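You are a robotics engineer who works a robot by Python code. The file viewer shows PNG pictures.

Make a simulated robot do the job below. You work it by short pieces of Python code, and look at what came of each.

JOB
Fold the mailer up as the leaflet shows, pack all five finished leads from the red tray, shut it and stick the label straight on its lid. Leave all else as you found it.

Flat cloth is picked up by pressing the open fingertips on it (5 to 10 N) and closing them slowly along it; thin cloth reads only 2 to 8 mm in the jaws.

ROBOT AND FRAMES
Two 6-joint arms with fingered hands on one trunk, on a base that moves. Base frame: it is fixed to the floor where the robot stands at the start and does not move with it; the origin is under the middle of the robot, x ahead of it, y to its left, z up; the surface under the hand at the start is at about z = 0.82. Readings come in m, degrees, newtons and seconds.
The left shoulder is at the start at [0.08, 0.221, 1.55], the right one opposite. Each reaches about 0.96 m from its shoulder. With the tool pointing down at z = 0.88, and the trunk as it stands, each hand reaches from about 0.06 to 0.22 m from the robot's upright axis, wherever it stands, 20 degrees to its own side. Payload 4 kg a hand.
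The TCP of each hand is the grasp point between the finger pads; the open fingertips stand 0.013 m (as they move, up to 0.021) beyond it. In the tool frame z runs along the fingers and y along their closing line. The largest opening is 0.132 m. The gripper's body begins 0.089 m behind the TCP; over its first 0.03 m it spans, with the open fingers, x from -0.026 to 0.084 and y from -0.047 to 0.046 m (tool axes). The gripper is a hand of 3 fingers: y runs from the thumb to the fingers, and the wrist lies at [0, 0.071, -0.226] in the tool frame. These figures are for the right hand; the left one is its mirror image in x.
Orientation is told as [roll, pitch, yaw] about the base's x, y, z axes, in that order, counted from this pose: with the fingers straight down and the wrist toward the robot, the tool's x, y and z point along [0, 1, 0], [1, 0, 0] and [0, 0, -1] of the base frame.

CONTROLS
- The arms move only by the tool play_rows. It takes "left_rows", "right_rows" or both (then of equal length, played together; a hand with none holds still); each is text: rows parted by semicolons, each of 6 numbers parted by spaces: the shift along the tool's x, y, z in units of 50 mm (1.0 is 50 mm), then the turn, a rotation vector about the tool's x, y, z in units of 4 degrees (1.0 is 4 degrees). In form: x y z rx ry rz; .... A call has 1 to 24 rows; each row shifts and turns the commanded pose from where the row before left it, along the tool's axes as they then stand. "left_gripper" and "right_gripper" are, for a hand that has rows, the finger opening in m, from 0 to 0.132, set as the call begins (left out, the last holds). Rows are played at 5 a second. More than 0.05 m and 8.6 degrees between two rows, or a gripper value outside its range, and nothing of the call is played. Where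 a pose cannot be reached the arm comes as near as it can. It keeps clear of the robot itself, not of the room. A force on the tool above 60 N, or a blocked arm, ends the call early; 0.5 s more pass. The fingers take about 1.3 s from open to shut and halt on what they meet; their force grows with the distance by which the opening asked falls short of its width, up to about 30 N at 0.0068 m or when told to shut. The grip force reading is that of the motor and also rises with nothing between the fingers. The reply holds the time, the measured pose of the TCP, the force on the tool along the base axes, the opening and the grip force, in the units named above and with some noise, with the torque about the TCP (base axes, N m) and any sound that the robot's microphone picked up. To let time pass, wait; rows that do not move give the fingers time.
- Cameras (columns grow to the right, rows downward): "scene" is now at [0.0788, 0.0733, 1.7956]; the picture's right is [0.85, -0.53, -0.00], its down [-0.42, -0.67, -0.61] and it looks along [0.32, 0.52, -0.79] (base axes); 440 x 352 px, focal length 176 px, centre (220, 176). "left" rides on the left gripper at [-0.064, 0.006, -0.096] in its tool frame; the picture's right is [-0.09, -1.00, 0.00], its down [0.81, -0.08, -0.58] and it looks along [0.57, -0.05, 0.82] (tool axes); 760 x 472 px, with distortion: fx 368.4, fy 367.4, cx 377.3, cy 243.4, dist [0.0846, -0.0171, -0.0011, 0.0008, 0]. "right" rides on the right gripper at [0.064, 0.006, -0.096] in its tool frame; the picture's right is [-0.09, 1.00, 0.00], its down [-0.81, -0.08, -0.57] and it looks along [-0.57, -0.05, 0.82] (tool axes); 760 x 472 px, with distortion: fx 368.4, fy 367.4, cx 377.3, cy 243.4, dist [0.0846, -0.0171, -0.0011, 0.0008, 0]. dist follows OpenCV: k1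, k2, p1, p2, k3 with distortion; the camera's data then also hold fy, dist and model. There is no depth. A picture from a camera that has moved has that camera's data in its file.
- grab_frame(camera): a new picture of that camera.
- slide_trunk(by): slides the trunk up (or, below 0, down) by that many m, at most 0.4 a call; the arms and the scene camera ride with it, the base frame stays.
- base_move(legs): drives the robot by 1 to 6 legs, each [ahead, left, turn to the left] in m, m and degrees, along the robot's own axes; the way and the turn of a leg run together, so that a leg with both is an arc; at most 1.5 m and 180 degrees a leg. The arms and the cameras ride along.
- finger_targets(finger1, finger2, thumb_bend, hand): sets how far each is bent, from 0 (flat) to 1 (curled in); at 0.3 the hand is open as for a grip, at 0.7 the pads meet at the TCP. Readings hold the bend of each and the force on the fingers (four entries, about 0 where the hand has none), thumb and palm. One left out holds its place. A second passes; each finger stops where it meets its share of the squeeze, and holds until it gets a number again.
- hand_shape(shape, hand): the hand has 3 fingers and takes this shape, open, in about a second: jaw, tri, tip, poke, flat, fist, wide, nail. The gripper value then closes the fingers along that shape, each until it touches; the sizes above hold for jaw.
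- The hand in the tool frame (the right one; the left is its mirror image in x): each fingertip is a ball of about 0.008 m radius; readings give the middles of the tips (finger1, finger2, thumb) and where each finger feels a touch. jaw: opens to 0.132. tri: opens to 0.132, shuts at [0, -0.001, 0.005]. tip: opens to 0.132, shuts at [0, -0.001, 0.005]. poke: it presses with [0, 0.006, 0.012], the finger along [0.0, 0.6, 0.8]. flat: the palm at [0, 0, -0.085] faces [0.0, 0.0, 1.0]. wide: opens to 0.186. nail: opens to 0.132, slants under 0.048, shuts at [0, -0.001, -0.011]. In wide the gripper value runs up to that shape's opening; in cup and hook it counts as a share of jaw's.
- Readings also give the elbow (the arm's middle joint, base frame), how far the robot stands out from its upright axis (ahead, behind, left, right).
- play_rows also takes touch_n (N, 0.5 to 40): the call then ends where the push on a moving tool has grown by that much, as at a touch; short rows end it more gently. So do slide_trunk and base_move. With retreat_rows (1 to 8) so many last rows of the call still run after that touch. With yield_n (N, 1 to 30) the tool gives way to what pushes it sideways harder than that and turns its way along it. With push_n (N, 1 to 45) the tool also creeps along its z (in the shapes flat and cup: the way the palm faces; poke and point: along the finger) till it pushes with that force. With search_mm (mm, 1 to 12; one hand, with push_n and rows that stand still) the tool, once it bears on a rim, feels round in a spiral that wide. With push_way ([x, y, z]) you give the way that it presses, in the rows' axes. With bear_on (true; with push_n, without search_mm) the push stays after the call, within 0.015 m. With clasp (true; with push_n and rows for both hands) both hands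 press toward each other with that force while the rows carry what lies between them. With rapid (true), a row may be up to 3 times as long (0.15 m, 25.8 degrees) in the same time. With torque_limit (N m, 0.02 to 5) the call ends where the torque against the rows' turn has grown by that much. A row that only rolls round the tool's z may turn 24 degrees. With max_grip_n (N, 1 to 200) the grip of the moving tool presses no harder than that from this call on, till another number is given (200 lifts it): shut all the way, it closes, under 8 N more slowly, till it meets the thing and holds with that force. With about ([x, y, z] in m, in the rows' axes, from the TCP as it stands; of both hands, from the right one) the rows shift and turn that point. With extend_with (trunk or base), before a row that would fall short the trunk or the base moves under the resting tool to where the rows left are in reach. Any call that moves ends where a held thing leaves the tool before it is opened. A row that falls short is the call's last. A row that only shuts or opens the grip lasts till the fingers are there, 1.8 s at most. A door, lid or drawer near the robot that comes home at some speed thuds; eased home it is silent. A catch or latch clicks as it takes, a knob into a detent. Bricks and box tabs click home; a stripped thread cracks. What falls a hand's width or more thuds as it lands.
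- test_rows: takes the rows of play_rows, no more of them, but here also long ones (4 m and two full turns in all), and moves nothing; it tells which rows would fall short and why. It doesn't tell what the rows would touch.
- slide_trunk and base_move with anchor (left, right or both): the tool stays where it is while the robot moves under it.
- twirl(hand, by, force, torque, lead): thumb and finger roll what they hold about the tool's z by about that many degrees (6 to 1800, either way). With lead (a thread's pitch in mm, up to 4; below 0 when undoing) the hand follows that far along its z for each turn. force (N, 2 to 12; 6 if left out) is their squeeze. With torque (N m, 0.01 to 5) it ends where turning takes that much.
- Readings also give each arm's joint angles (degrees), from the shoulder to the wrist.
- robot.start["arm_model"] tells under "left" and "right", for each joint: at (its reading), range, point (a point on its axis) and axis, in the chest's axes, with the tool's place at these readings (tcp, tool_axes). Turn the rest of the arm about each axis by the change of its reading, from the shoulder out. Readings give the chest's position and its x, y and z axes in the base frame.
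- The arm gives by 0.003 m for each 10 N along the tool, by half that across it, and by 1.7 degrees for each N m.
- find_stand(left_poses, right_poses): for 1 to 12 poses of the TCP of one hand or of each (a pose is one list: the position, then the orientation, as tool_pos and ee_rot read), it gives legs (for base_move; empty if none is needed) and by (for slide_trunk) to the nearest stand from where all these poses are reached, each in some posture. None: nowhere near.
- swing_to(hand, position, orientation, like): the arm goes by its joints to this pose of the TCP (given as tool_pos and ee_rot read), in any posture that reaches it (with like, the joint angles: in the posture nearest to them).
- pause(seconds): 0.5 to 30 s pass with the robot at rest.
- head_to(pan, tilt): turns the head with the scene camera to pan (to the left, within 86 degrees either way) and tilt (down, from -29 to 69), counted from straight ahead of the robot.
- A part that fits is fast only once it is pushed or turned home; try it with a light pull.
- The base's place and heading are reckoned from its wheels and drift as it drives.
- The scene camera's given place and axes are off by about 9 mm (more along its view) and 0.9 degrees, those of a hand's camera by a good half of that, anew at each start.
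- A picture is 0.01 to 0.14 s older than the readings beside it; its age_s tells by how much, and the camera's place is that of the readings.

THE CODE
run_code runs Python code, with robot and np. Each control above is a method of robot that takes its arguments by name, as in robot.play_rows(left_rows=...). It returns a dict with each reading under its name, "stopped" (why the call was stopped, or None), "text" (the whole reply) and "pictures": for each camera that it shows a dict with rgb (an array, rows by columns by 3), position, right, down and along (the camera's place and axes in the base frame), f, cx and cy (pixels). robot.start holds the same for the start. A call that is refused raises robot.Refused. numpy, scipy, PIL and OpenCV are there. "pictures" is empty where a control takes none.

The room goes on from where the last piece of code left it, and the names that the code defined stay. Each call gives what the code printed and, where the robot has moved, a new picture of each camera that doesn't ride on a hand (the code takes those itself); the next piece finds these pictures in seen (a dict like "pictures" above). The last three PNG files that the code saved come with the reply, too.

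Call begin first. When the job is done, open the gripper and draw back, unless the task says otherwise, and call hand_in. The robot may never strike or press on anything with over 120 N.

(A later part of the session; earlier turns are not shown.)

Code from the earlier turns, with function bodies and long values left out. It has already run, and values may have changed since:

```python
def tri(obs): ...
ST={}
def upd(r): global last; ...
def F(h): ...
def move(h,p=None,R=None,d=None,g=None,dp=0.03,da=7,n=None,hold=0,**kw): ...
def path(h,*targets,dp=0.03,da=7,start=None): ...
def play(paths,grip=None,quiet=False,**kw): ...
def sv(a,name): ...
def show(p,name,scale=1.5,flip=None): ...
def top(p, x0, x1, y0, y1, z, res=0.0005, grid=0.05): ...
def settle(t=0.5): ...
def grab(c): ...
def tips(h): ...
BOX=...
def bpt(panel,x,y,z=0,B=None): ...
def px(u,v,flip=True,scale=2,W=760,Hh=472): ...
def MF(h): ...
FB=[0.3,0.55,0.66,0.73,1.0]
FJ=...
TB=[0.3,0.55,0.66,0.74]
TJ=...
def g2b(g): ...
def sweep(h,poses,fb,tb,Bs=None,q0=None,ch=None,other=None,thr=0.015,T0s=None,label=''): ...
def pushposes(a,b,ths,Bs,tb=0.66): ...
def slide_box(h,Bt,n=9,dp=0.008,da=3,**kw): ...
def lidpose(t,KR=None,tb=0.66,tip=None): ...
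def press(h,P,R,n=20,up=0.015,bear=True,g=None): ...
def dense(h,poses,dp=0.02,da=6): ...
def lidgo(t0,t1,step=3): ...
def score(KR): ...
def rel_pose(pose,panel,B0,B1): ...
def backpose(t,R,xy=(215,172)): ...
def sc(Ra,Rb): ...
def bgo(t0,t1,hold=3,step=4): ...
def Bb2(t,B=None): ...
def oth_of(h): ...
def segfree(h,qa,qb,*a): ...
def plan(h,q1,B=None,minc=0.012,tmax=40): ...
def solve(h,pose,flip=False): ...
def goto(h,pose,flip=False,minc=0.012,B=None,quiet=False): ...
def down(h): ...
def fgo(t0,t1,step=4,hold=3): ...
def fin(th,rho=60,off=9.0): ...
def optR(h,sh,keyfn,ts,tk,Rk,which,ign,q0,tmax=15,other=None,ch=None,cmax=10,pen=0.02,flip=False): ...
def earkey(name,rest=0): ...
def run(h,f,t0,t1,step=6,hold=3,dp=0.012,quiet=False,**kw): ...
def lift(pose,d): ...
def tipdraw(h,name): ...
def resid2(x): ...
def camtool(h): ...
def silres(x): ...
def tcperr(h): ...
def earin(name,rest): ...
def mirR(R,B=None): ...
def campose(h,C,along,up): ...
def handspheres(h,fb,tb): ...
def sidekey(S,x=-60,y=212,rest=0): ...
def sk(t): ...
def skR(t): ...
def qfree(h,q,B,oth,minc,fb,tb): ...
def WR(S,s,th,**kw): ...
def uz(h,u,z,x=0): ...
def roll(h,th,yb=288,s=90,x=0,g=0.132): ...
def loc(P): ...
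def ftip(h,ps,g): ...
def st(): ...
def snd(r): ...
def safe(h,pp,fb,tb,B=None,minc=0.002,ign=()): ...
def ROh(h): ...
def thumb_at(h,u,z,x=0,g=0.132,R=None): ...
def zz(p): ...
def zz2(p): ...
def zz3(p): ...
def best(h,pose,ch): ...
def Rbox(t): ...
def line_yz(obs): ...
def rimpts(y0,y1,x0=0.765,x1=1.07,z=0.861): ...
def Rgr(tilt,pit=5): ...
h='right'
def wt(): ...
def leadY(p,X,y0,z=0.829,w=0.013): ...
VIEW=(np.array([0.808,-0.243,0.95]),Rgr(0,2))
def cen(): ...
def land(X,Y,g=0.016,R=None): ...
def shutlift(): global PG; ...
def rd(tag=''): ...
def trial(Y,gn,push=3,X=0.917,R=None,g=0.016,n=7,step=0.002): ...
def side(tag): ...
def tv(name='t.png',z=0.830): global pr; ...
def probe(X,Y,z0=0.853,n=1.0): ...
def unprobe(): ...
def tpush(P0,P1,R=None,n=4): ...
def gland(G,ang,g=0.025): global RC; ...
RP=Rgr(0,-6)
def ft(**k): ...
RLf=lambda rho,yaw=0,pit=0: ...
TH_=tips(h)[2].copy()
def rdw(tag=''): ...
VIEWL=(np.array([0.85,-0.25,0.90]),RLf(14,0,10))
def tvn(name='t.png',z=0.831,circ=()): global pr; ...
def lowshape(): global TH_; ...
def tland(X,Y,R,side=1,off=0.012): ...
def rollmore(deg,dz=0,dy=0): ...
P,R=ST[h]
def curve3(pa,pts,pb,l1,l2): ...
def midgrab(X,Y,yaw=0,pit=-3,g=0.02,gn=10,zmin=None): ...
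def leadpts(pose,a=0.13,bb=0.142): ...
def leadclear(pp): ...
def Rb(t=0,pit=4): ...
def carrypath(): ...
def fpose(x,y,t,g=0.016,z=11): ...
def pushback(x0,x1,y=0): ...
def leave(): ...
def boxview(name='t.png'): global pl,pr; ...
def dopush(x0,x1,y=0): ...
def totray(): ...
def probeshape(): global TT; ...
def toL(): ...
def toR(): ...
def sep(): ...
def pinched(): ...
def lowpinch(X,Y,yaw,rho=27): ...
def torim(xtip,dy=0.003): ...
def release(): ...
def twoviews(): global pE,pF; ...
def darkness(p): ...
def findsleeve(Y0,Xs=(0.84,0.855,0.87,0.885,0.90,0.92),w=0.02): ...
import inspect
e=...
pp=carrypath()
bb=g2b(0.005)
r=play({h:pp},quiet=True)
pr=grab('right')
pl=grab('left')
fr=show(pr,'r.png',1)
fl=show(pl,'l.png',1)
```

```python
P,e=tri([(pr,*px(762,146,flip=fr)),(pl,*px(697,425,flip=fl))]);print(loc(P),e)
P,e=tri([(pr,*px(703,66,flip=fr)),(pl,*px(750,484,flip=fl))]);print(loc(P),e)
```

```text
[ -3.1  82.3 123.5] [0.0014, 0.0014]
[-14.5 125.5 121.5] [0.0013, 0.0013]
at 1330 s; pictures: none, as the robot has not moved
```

```python
def lower(y=-4,xs=(-15,-12,-10),ts=(3,12,15)):
    pp=path(h,(bpt('floor',xs[0],y,85),Rb(ts[0])),(bpt('floor',xs[1],y,55),Rb(ts[1])),(bpt('floor',xs[2],y,30),Rb(ts[2])),dp=0.015)
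    print(sweep(h,pp,bb,bb,[BOX]*len(pp),other=oth_of(h)))
    r=play({h:pp},touch_n=4,quiet=True);print(r['stopped']);st()
    if r['stopped']: return r
    r=move(h,bpt('floor',xs[2],y,10),Rb(ts[2]),dp=0.003,touch_n=1.5,quiet=True);print(r['stopped']);st()
    return r
r=lower()
pr=grab('right');pl=grab('left');show(pr,'r.png',1.5);show(pl,'l.png',1.5)
```

```text
right q [-53, 29, 92, -30, -93, -131] -> [-49, 31, 76, -17, -89, -129] margin 22 minq2 28 bad [] | palm/lid 12@7
[ -48.9411   31.0894   76.3562  -17.4605  -89.0397 -128.5916]
None
tcp [-11.6  -3.2  31. ] f [-22.7 -14.6  28.4] [-22.7   9.2  29.6] t [-2.5 -3.4 23.9] F [ 0.6 -0.9  0.3] ff [5.2, 5.2, 0.0, 0.0, 10.2, 0.0] gap 0.0046 M [-0.04, -0.02, 0.0] []
!! stopped in row 7 (right hand): the force on the tool changed by as much as was asked; the commanded pose now lies on the row's line, as far along as the tool got
stopped in row 7 (right hand): the force on the tool changed by as much as was asked; the commanded pose now lies on the row's line, as far along as the tool got
tcp [-8.9 -4.2 17.2] f [-20.  -15.7  14.7] [-20.    8.2  15.9] t [ 0.4 -4.6 10.9] F [-1.  -0.9 -0.3] ff [5.5, 5.3, 0.0, 0.0, 11.2, 0.1] gap 0.005 M [0.0, -0.01, 0.01] []
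at 1336 s; pictures: scene, r.png, l.png
```

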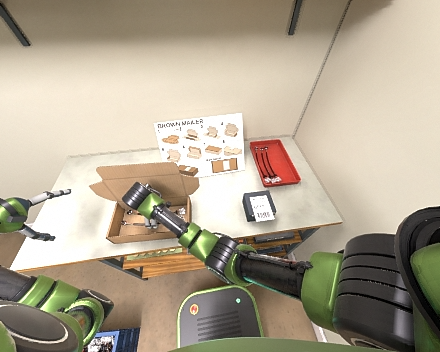

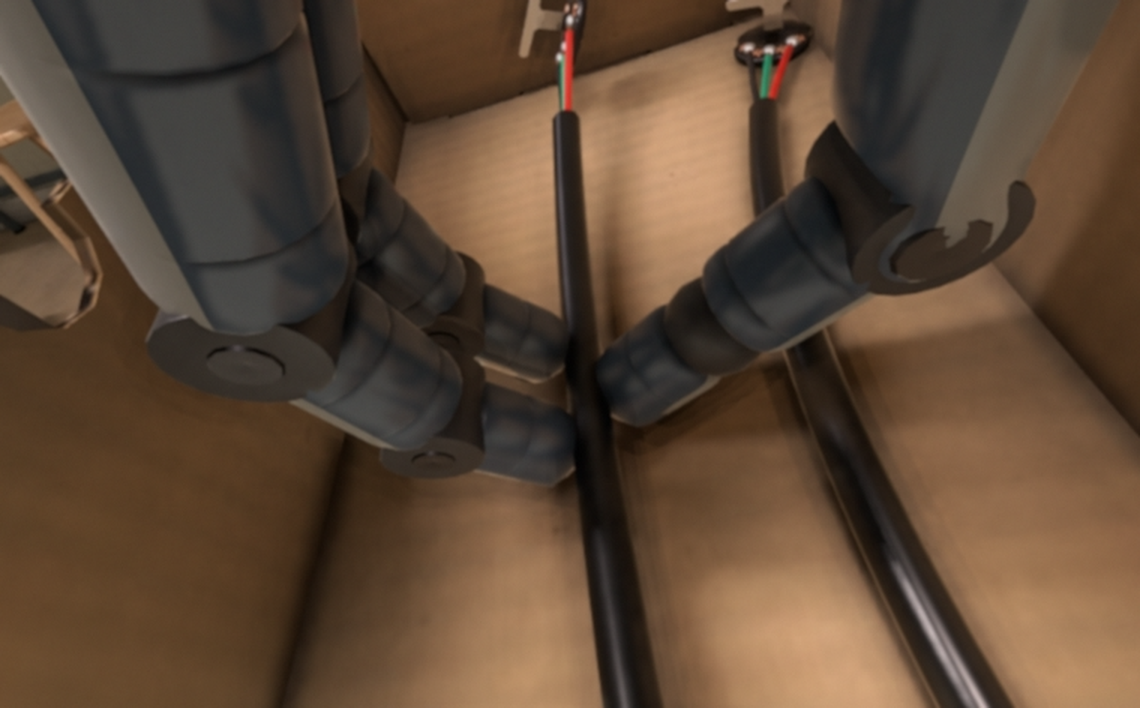

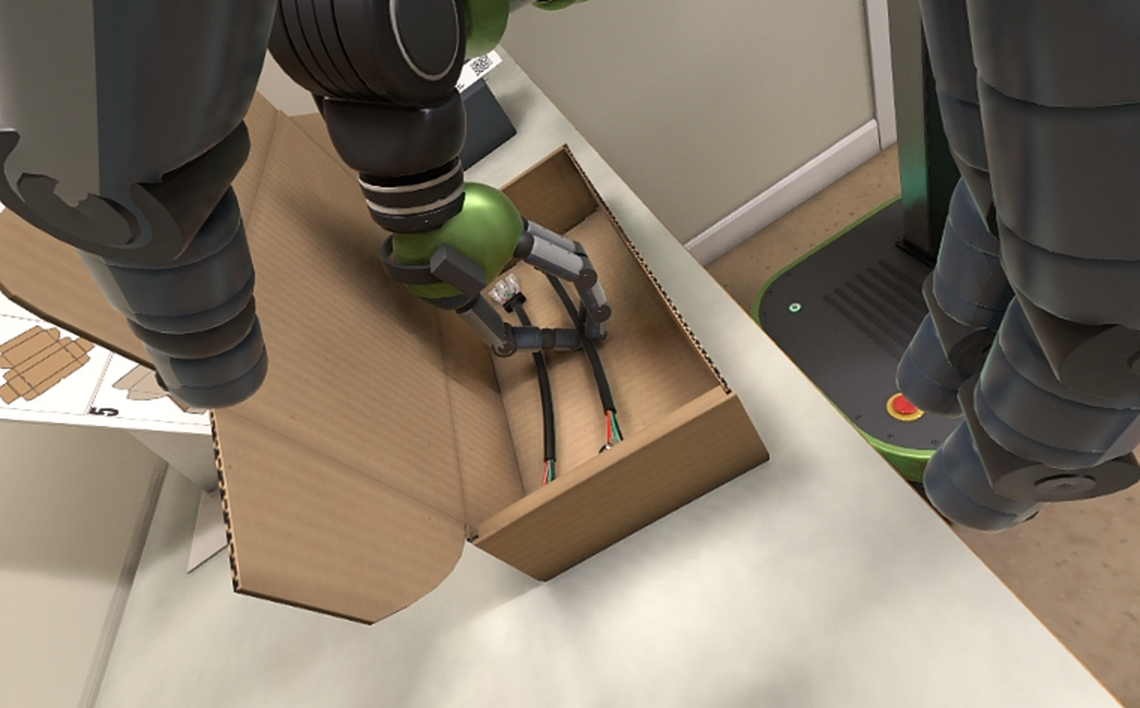

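```python
r=move(h,d=[-0.003,0,0.001],n=1,quiet=True)
r=move(h,g=0.03,hold=5,quiet=True);st()
pr=grab('right');show(pr,'r.png',1.5)
```

```text
tcp [-12.9  -4.7  20.7] f [-36.7 -15.7  20.7] [-36.5   7.4  22.2] t [ 8.9 -4.6  9.5] F [-0.7 -0.4  7.2] ff [0.0, 0.0, 0.1, 0.1, 7.4, 0.0] gap 0.0286 M [-0.01, -0.17, -0.02] []
at 1339 s; pictures: scene, r.png
```

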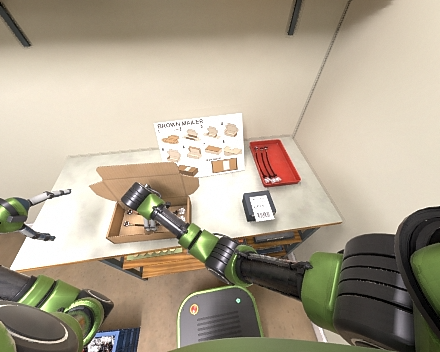

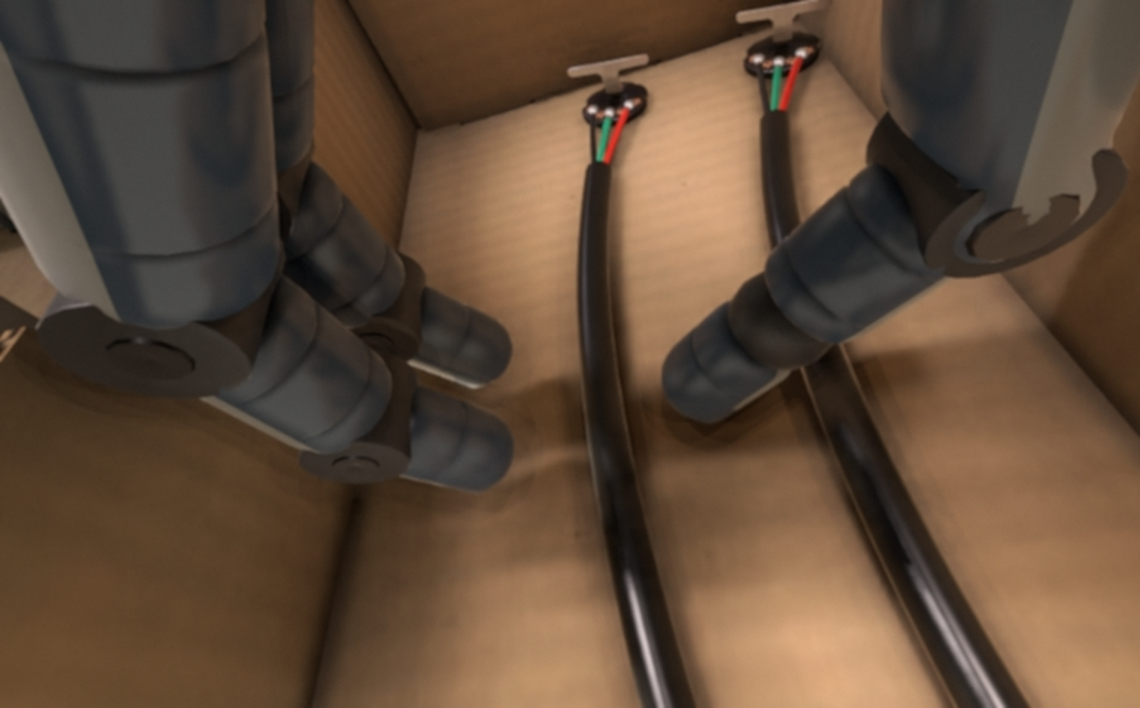

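```python
bb=g2b(0.03);leave();boxview()
```

```text
at 1343 s; pictures: scene, t.png
```

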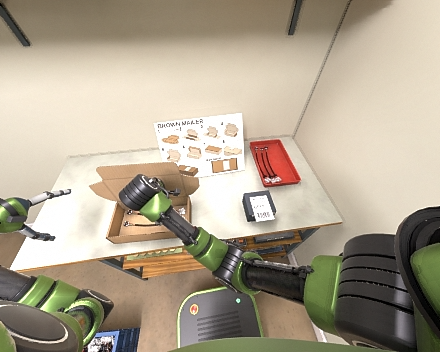

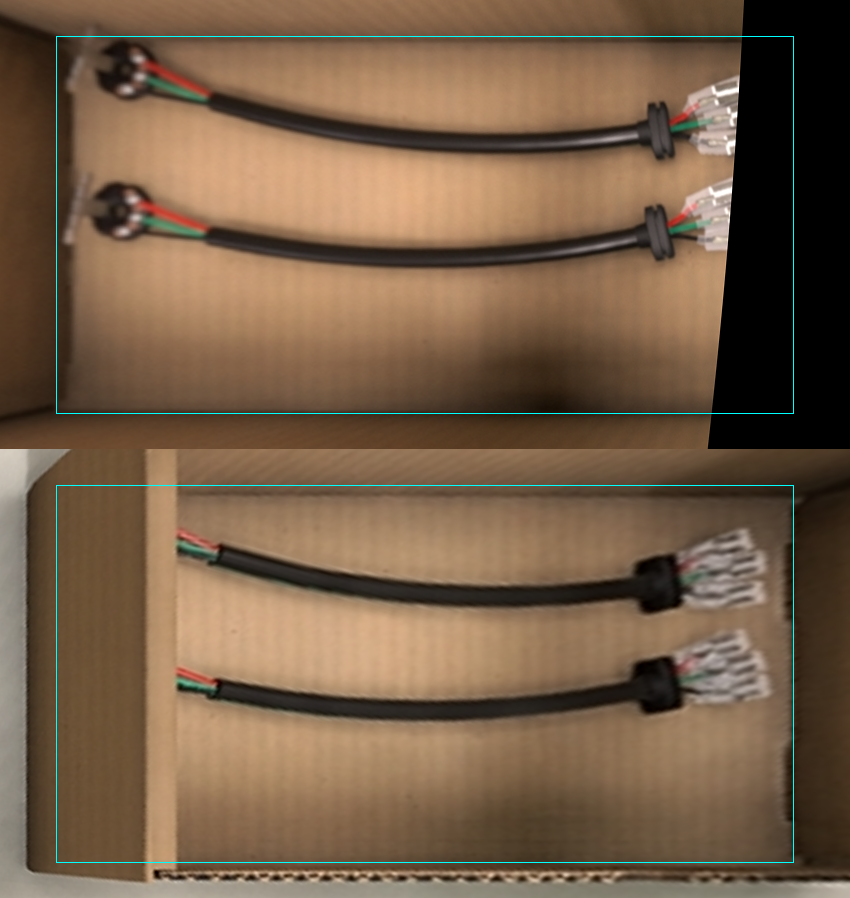

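```python
bb=g2b(0.018);dopush(-32,2,y=-12);leave();boxview()
```

```text
!! stopped in row 11 (right hand): the force on the tool changed by as much as was asked; the commanded pose now lies on the row's line, as far along as the tool got
down [-32.6 -24.9   8.5]
[ -0.9 -24.4   9.8] [-0.77    0.9472  0.8   ]
at 1354 s; pictures: scene, t.png
```

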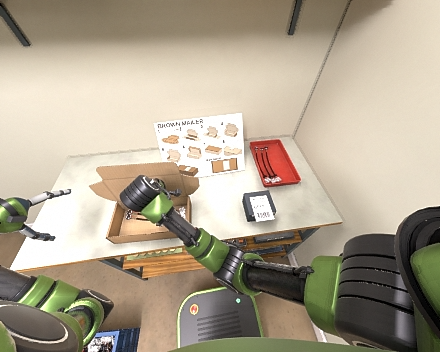

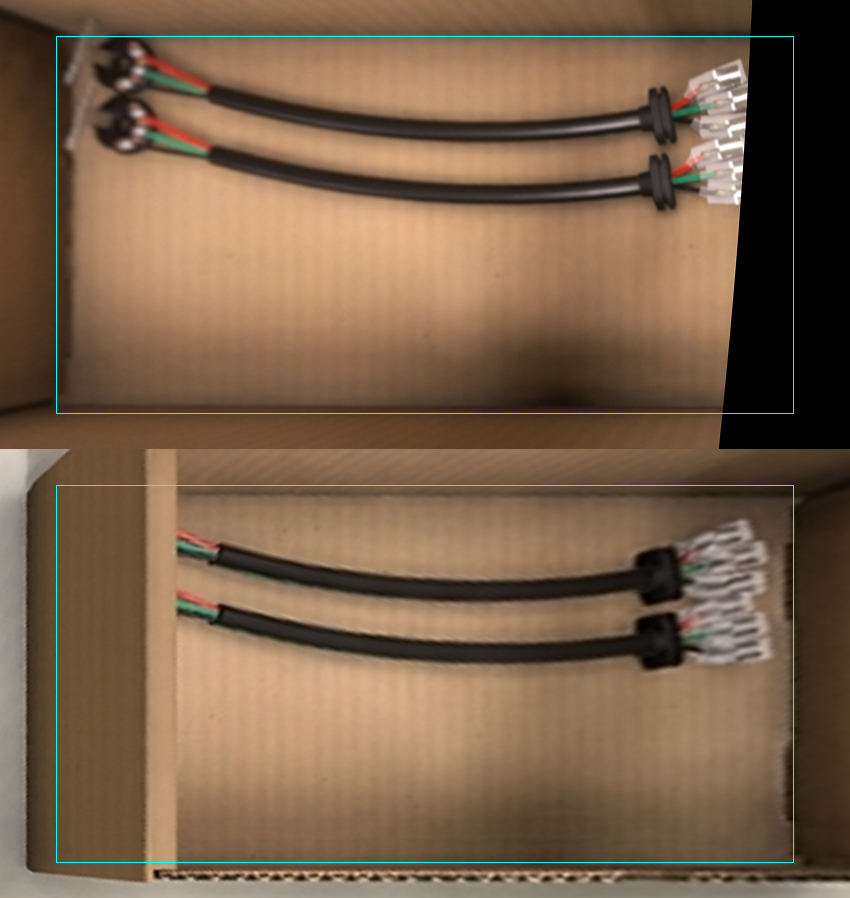

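```python
totray();r=move(h,*VIEW,g=0.132,hold=4,quiet=True);tv()
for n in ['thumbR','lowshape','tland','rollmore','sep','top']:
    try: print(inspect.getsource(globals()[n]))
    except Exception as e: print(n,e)
print(RP,VIEW,VIEWL)
```

```text
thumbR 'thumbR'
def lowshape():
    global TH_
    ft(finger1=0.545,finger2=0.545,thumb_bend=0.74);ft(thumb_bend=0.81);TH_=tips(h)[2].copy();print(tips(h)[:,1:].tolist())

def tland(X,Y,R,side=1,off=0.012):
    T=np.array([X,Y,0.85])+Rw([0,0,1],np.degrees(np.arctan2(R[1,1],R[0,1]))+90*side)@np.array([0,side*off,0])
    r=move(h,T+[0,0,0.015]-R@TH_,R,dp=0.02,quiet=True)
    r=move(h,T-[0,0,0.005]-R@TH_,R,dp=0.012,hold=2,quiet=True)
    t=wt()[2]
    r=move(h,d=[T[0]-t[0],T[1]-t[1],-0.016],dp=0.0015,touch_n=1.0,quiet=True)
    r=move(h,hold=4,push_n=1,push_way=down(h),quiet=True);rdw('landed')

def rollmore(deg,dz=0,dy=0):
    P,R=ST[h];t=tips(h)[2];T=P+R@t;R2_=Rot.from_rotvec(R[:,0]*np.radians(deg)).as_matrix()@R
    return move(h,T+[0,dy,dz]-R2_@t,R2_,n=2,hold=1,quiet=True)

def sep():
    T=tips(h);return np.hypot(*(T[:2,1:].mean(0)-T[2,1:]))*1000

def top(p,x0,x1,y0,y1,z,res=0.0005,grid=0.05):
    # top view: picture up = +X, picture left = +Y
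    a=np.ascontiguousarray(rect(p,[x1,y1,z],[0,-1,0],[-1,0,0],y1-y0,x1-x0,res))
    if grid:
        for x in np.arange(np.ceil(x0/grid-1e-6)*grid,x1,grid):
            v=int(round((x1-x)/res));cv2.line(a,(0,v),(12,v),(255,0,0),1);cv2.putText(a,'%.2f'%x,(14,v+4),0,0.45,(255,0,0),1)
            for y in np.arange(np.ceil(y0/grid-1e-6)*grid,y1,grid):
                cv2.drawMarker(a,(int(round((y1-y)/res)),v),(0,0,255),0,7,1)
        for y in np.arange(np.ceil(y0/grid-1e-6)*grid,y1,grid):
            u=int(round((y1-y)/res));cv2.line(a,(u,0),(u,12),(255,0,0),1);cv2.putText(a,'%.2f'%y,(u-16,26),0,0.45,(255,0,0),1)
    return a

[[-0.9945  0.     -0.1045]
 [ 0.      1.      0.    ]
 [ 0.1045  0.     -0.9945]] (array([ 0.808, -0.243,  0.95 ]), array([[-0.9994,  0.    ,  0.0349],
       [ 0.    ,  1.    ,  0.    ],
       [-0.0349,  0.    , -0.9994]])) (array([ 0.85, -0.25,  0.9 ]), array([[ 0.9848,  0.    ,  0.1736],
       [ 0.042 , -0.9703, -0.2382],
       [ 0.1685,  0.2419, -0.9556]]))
at 1363 s; pictures: scene, t.png
```

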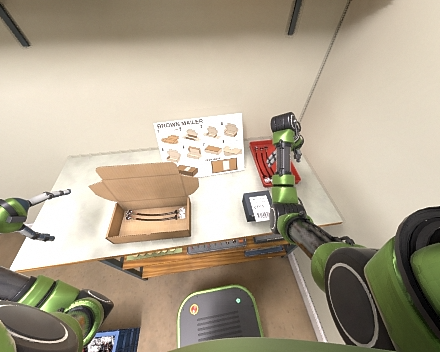

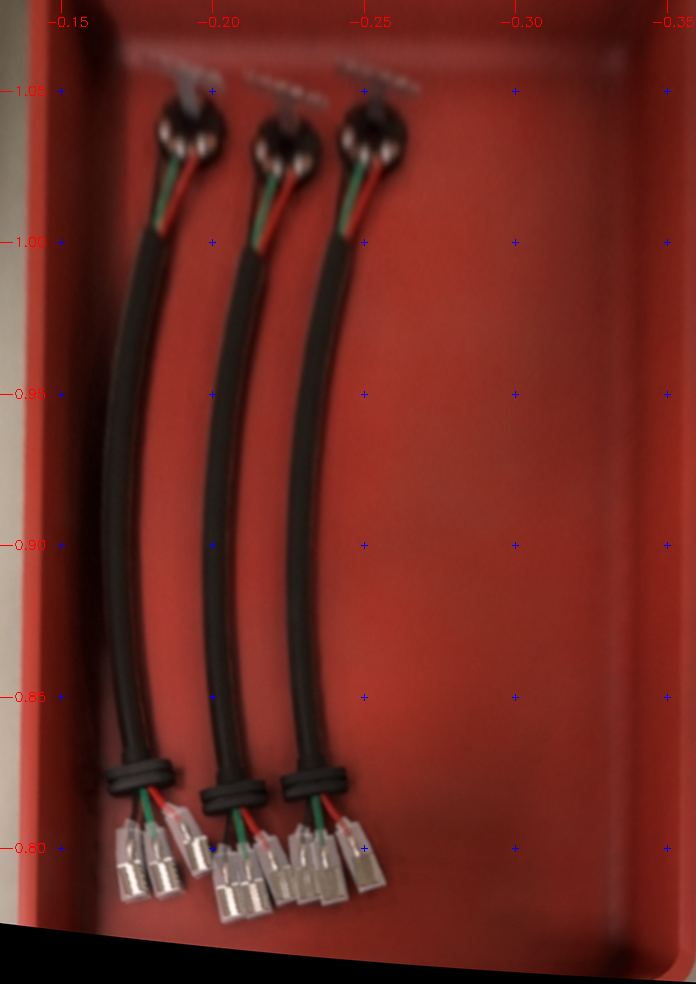

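```python
print(thumbR)
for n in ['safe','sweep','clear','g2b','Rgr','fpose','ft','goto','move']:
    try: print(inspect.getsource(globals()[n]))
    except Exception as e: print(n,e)
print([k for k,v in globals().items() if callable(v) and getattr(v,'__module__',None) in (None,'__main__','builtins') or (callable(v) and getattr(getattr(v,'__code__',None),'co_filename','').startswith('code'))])
```

```text
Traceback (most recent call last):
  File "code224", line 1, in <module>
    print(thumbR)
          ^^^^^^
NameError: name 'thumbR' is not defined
at 1363 s; pictures: none, as the robot has not moved
```

```python
print(FB);print(np.array(FJ).round(4));print(TB);print(np.array(TJ).round(4))
for b,j in zip(FB,FJ): print(b, np.degrees(np.arctan2(j[2]-j[4],j[5]-j[3])).round(0))
```

```text
[0.3, 0.55, 0.66, 0.73, 1.0]
[[ 0.066  -0.051   0.077  -0.018   0.074   0.005 ]
 [ 0.06   -0.049   0.052  -0.013   0.033   0.005 ]
 [ 0.05   -0.045   0.037  -0.011   0.015   0.005 ]
 [ 0.041  -0.043   0.023  -0.011   0.0005  0.003 ]
 [ 0.027  -0.042  -0.005  -0.034  -0.022  -0.044 ]]
[0.3, 0.55, 0.66, 0.74]
[[-0.0565 -0.05   -0.069  -0.0175 -0.075   0.004 ]
 [-0.0545 -0.049  -0.0425 -0.0165 -0.034   0.004 ]
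 [-0.045  -0.0435 -0.0275 -0.0135 -0.015   0.004 ]
 [-0.035  -0.041  -0.011  -0.016   0.0016  0.001 ]]
0.3 7.0
0.55 47.0
0.66 54.0
0.73 58.0
1.0 120.0
at 1363 s; pictures: none, as the robot has not moved
```

```python
def fshape():
    global FT_
    r=move(h,g=0.132,hold=1,quiet=True,max_grip_n=200)
    ft(thumb_bend=0.9,finger1=0.3,finger2=0.3);FT_=tips(h)[:2].mean(0).copy();print(tips(h).tolist())
def fhover(X,Y,R,z=0.853):
    r=move(h,np.array([X,Y,z+0.03])-R@FT_,R,dp=0.025,quiet=True)
    r=move(h,np.array([X,Y,z])-R@FT_,R,dp=0.015,hold=2,quiet=True)
def fpush(P0,P1,n=4,up=0.001,tn=1.2):
    t=wt()[:2].mean(0)
    r=move(h,d=[P0[0]-t[0],P0[1]-t[1],-0.025],dp=0.003,touch_n=tn,quiet=True);t=wt()[:2].mean(0);print('down',wt()[:2].round(4).tolist(),F(h))
    if up: r=move(h,d=[0,0,up],n=1,quiet=True)
    r=move(h,d=[P1[0]-t[0],P1[1]-t[1],0],dp=0.003,touch_n=n,hold=1,quiet=True);print('pushed',wt()[:2].mean(0),F(h))
    r=move(h,d=[0,0.004,0.025],dp=0.012,quiet=True)
fshape()
RF=Rgr(18,0)
for Y in (-0.215,-0.275):
    print(sweep(h,[(np.array([0.905,Y,0.833])-RF@FT_,RF)],0.3,0.74))
fhover(0.905,-0.215,RF)
pr=grab('right');show(pr,'r.png',1.5);print(wt())
```

```text
[[0.0117, 0.0736, 0.0052], [-0.0124, 0.0735, 0.0049], [0.0005, 0.0172, -0.0134]]
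 right q [8, 50, 38, -58, -82, -92] -> [8, 50, 38, -58, -82, -92] margin 33 minq2 50 bad [] | f_tip/table 2@0
[  7.8543  49.5001  37.9331 -58.1181 -82.4406 -91.7286]
 right q [13, 54, 30, -59, -76, -91] -> [13, 54, 30, -59, -76, -91] margin 28 minq2 54 bad [] | t_tip/tray -6@0, f_tip/table 2@0, t_mid/tray 10@0
[ 13.0259  53.6668  29.8654 -58.643  -76.007  -91.1021]
[[ 0.8925 -0.214   0.8522]
 [ 0.9166 -0.2138  0.8524]
 [ 0.9048 -0.2611  0.8884]]
at 1368 s; pictures: scene, r.png
```

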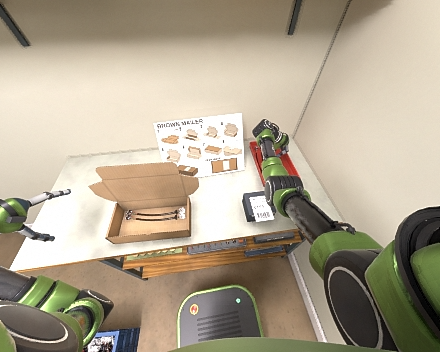

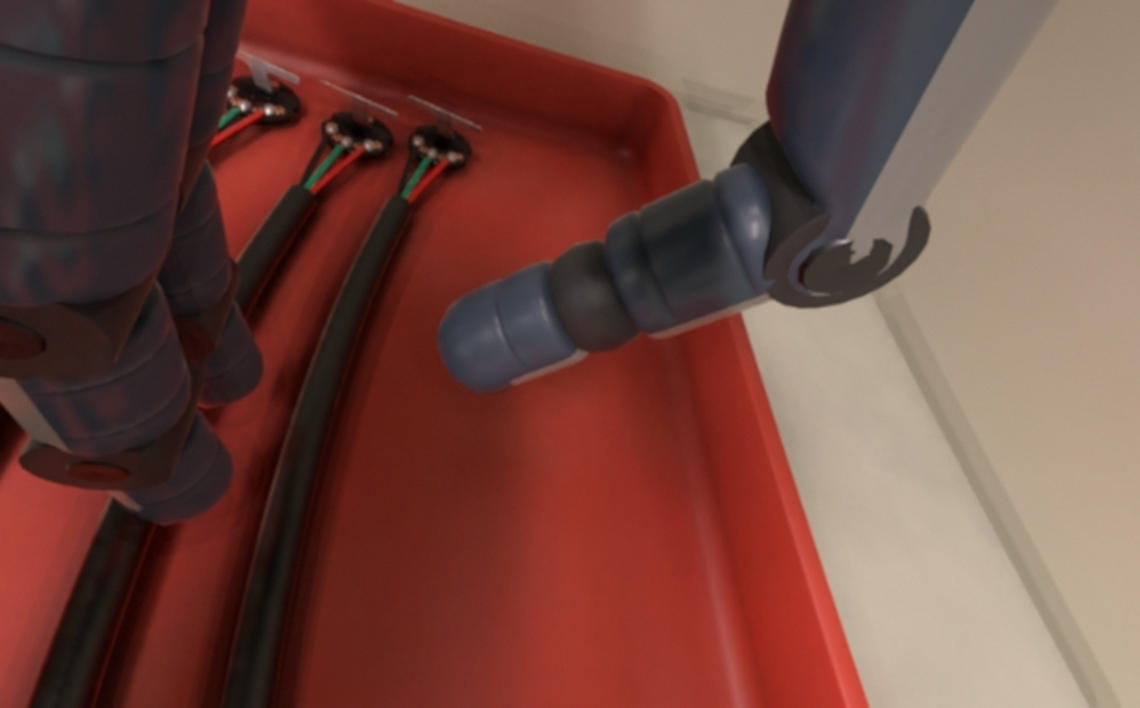

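```python
ft(thumb_bend=1.0);print(wt()[2])
fpush((0.905,-0.2155),(0.905,-0.270))
r=move(h,*VIEW,quiet=True);r=move(h,g=0.132,hold=5,quiet=True);tv()
```

```text
[ 0.9051 -0.2481  0.8956]
!! stopped in row 9 (right hand): the force on the tool changed by as much as was asked; the commanded pose now lies on the row's line, as far along as the tool got
down [[0.8923, -0.2158, 0.8312], [0.9163, -0.2169, 0.832]] [-0.1107  1.0713 -0.6   ]
pushed [ 0.9042 -0.2678  0.8346] [ 0.0414 -0.2197 -0.6   ]
at 1381 s; pictures: scene, t.png
```

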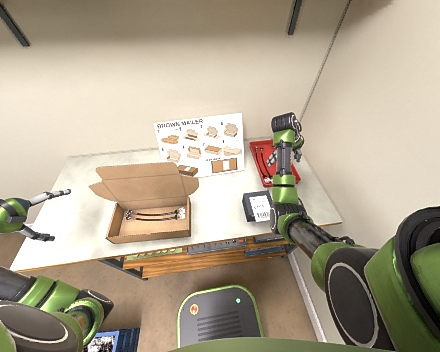

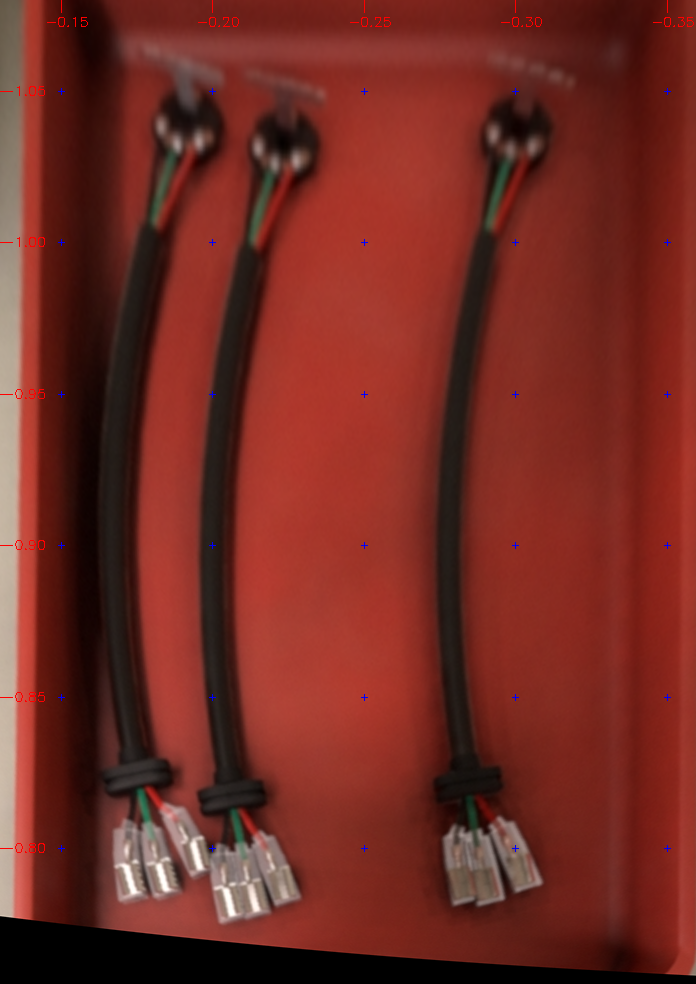

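```python
def pinched():
    tc=last.get('right_touch')
    if not tc or tc[2] is None: return False
    T=tips(h);R=ST[h][1];d=R@(np.array(tc[2])-T[2])
    return sep()<22.6 and np.linalg.norm(d)<0.012 and last['right_finger forces'][4]>1.3
toL()
ok=lowpinch(0.865,-0.2795,4);print(ok)
pr=grab('right');show(pr,'r.png',1.5)
```

```text
right n 27 min [ 0.8222 -0.266   0.9279] max [ 0.9284 -0.2222  0.967 ]
[[0.0348, 0.0048], [0.0345, 0.0046], [0.0055, -0.0053]]
!! stopped in row 9 (right hand): the force on the tool changed by as much as was asked; the commanded pose now lies on the row's line, as far along as the tool got
landed tips [[880.3, -297.7, 835.2], [856.0, -299.5, 835.2], [865.7, -269.6, 831.6]] touch [None, None, [865.9, -270.0, 823.4]] ff [0.1, 0.1, 0.1, 0.0, 1.3] F [-0.9 -0.5  1.6]
shut tips [[878.5, -292.6, 832.8], [855.0, -294.5, 832.0], [865.3, -271.3, 833.4]] touch [[878.1, -286.1, 830.0], [854.5, -294.2, 826.4], [865.6, -277.8, 829.5]] ff [1.5, 2.5, 0.0, 0.1, 1.6] F [ 0.3 -1.3  3. ]
sep 22.3 3.0
True
at 1402 s; pictures: scene, r.png
```

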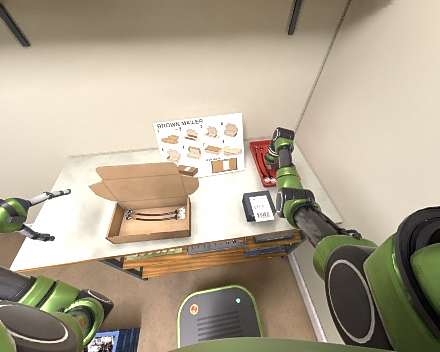

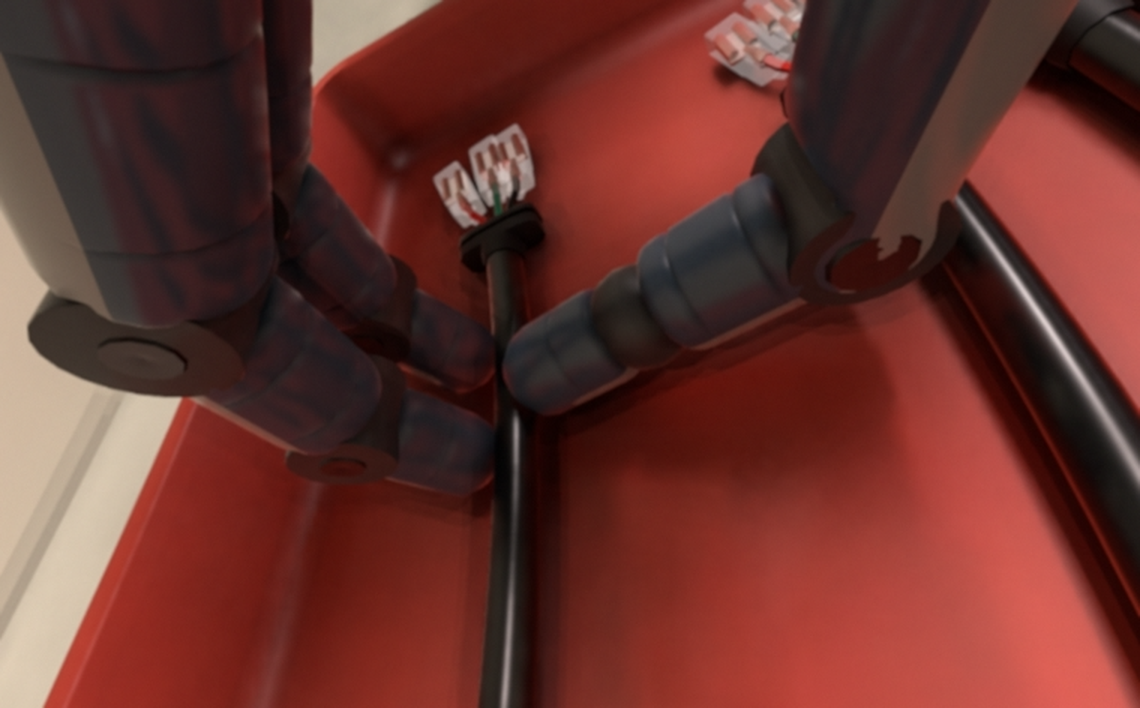

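```python
r=torim(0.781);print(r['stopped'])
pr=grab('right');show(pr,'r.png',1.5)
```

```text
!! stopped in row 12 (right hand): the held thing left the tool; the commanded pose is now the measured one
rim tips [[850.9, -284.3, 861.9], [826.8, -285.2, 862.8], [837.6, -269.8, 865.0]] touch None ff [0.0, 0.0, 0.1, 0.0, 0.0] F [ 0.  -0.3  0.3]
stopped in row 12 (right hand): the held thing left the tool; the commanded pose is now the measured one
at 1404 s; pictures: scene, r.png
```

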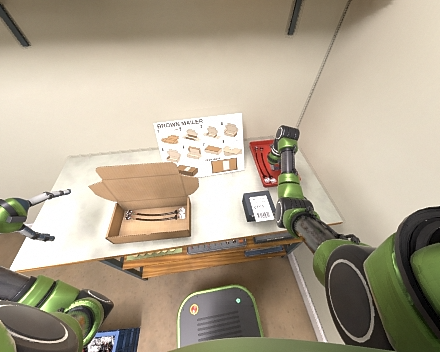

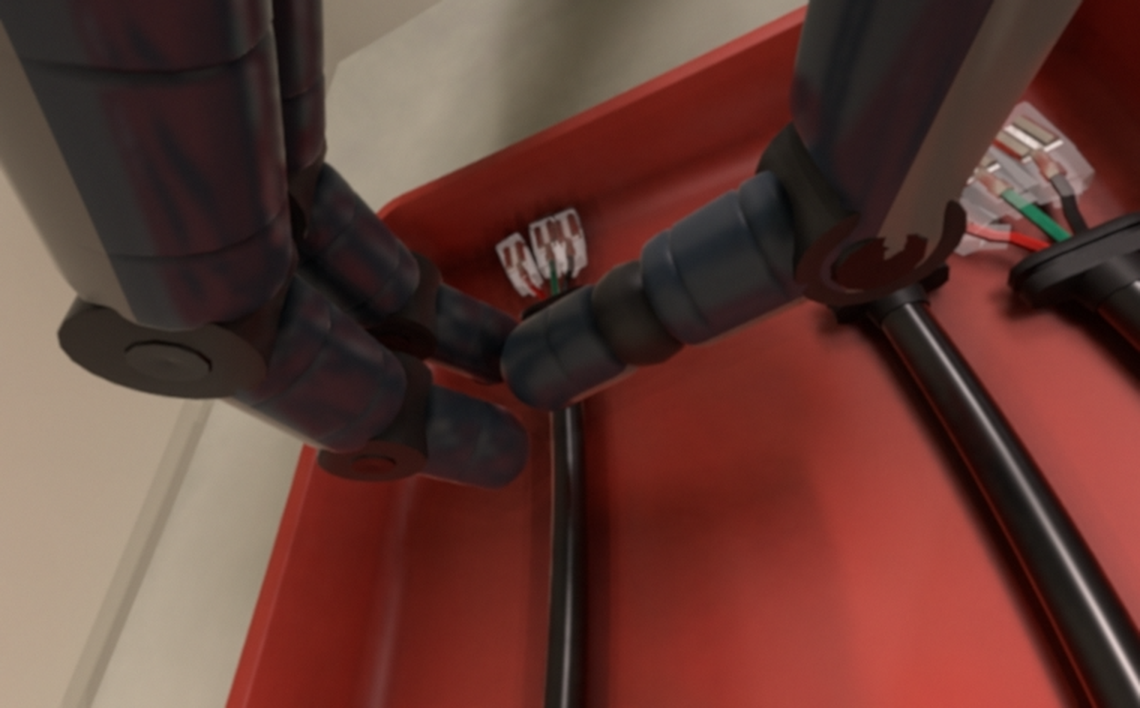

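```python
print(snd(r),r['text'][-300:])
r=move(h,*VIEWL,quiet=True);r=move(h,g=0.132,hold=5,quiet=True,max_grip_n=200);tvn()
```

```text
None s out: [0.74, 0.29, 0.612, 0.468]
chest position: [0.1329, 0.2028, 1.3229]
chest axes: [[0.9591, 0.2829, -0.0027], [-0.2829, 0.9591, -0.0004], [0.0025, 0.0011, 1.0]]
head pan, tilt: [-10.0, 52.0]
stopped in row 12 (right hand): the held thing left the tool; the commanded pose is now the measured one
at 1408 s; pictures: scene, t.png
```

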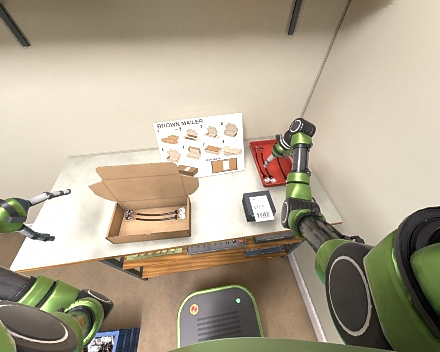

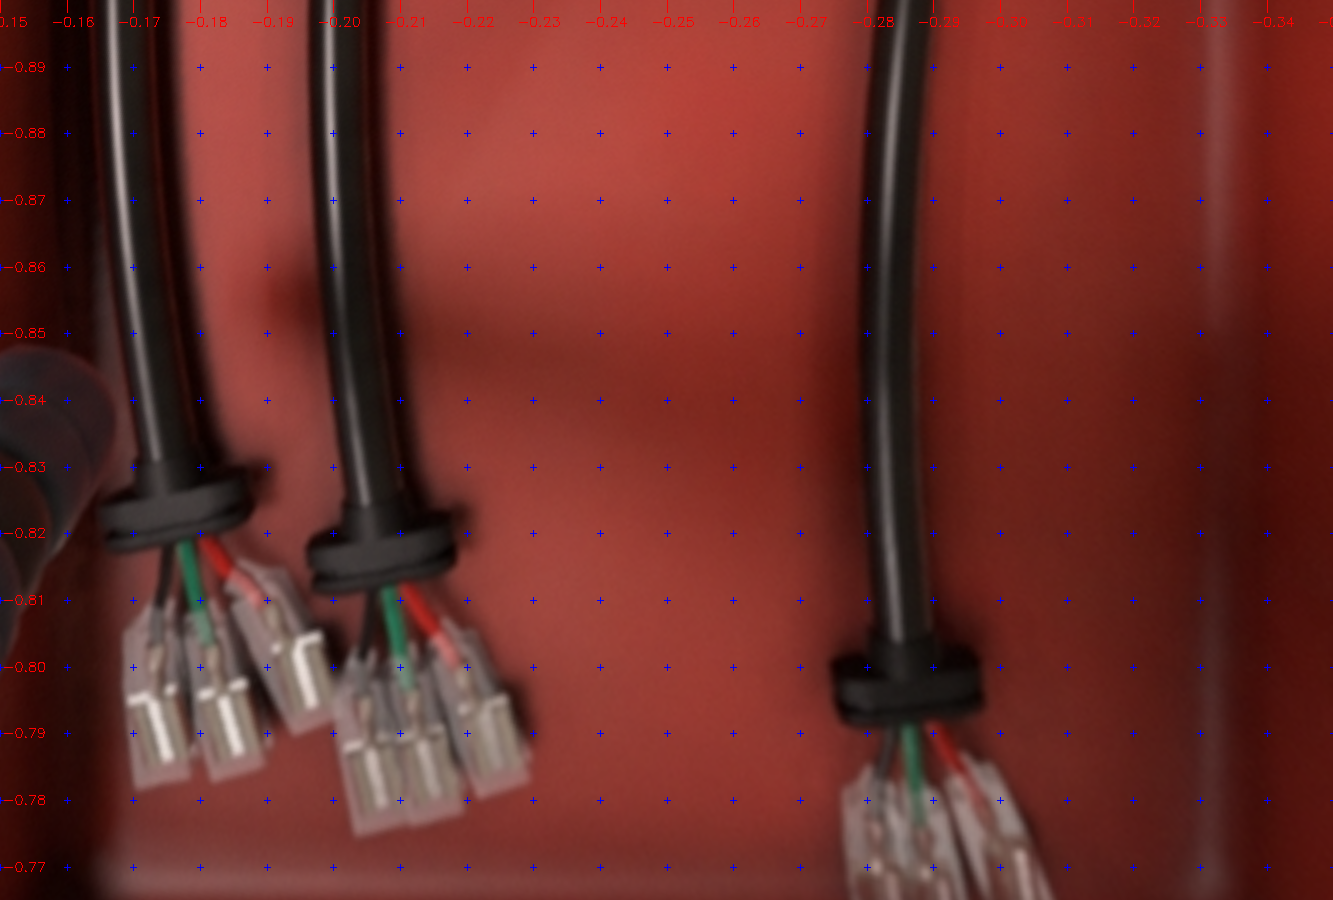

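```python
pA=pr
r=move(h,VIEWL[0]+[-0.03,-0.02,0.02],VIEWL[1],hold=2,quiet=True)
pr=grab('right');sv(top(pr,0.72,0.90,-0.37,-0.13,0.831,res=0.0002,grid=0.01),'t.png');show(pr,'r.png',1.5);show(pA,'r2.png',1.5)
```

```text
!! right hand out of reach, approached as far as the arm can: row 2 (row 2: joint 5 at its end (1 is at the shoulder); short by 0.01 m and 0.0 degrees)
at 1409 s; pictures: scene, t.png, r.png, r2.png
```

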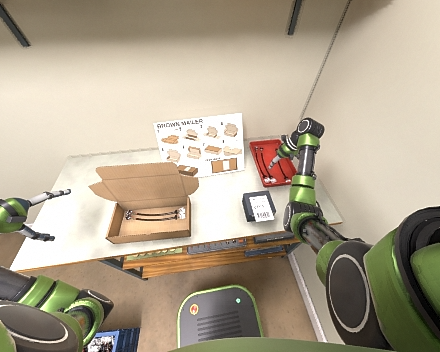

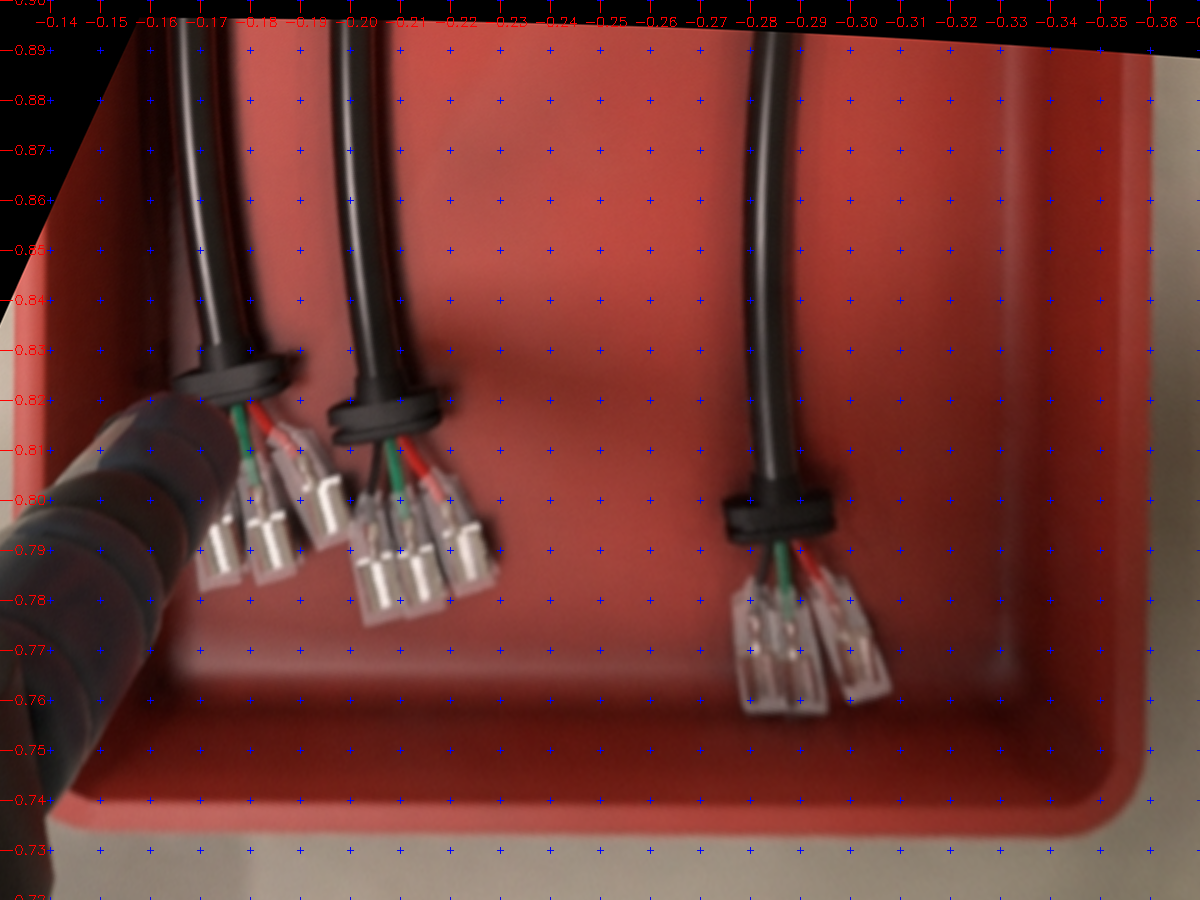

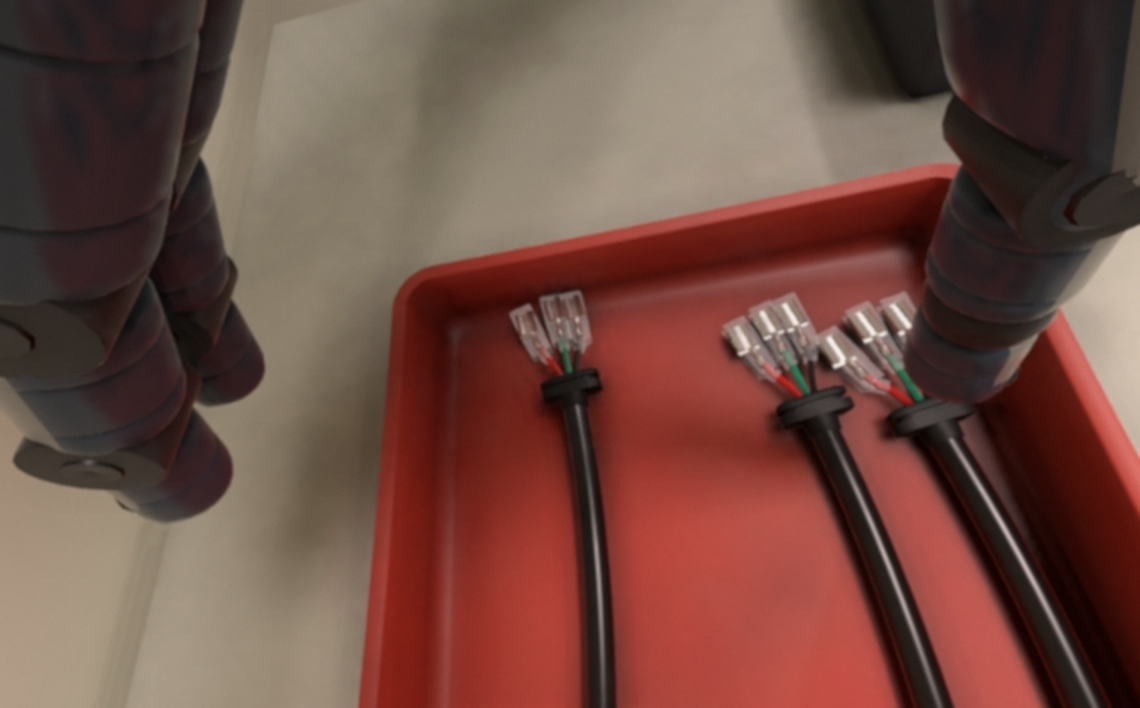

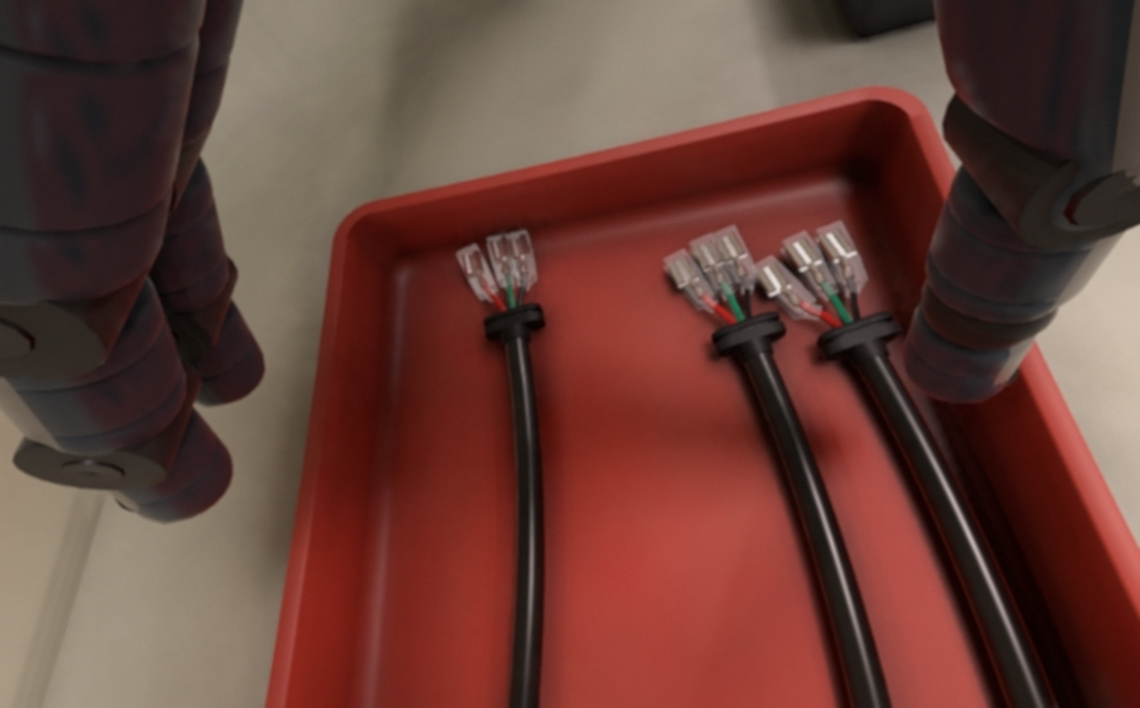

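```python
settle(h) if False else None
r=move(h,VIEWL[0]+[0.01,-0.01,0.0],VIEWL[1],quiet=True)
for X,z in((0.845,0.832),(0.832,0.875)):
    R=RLf(27,0,3);print(sweep(h,[(np.array([X,-0.272,z])-R@TH_,R)],0.6,0.74))
```

```text
right q [17, 36, 62, 13, -100, 74] -> [17, 36, 62, 13, -100, 74] margin 15 minq2 36 bad [] | t_tip/table -6@0, f_tip/table 1@0, t_mid/table 3@0, t_prox/table 11@0
[ 16.7426  36.2804  62.496   13.2746 -99.9456  74.2798]
 right q [17, 35, 72, 14, -108, 76] -> [17, 35, 72, 14, -108, 76] margin 7 minq2 35 bad [] | 
[  17.0915   34.8677   72.1506   13.746  -108.0381   75.9227]
at 1410 s; pictures: scene
```

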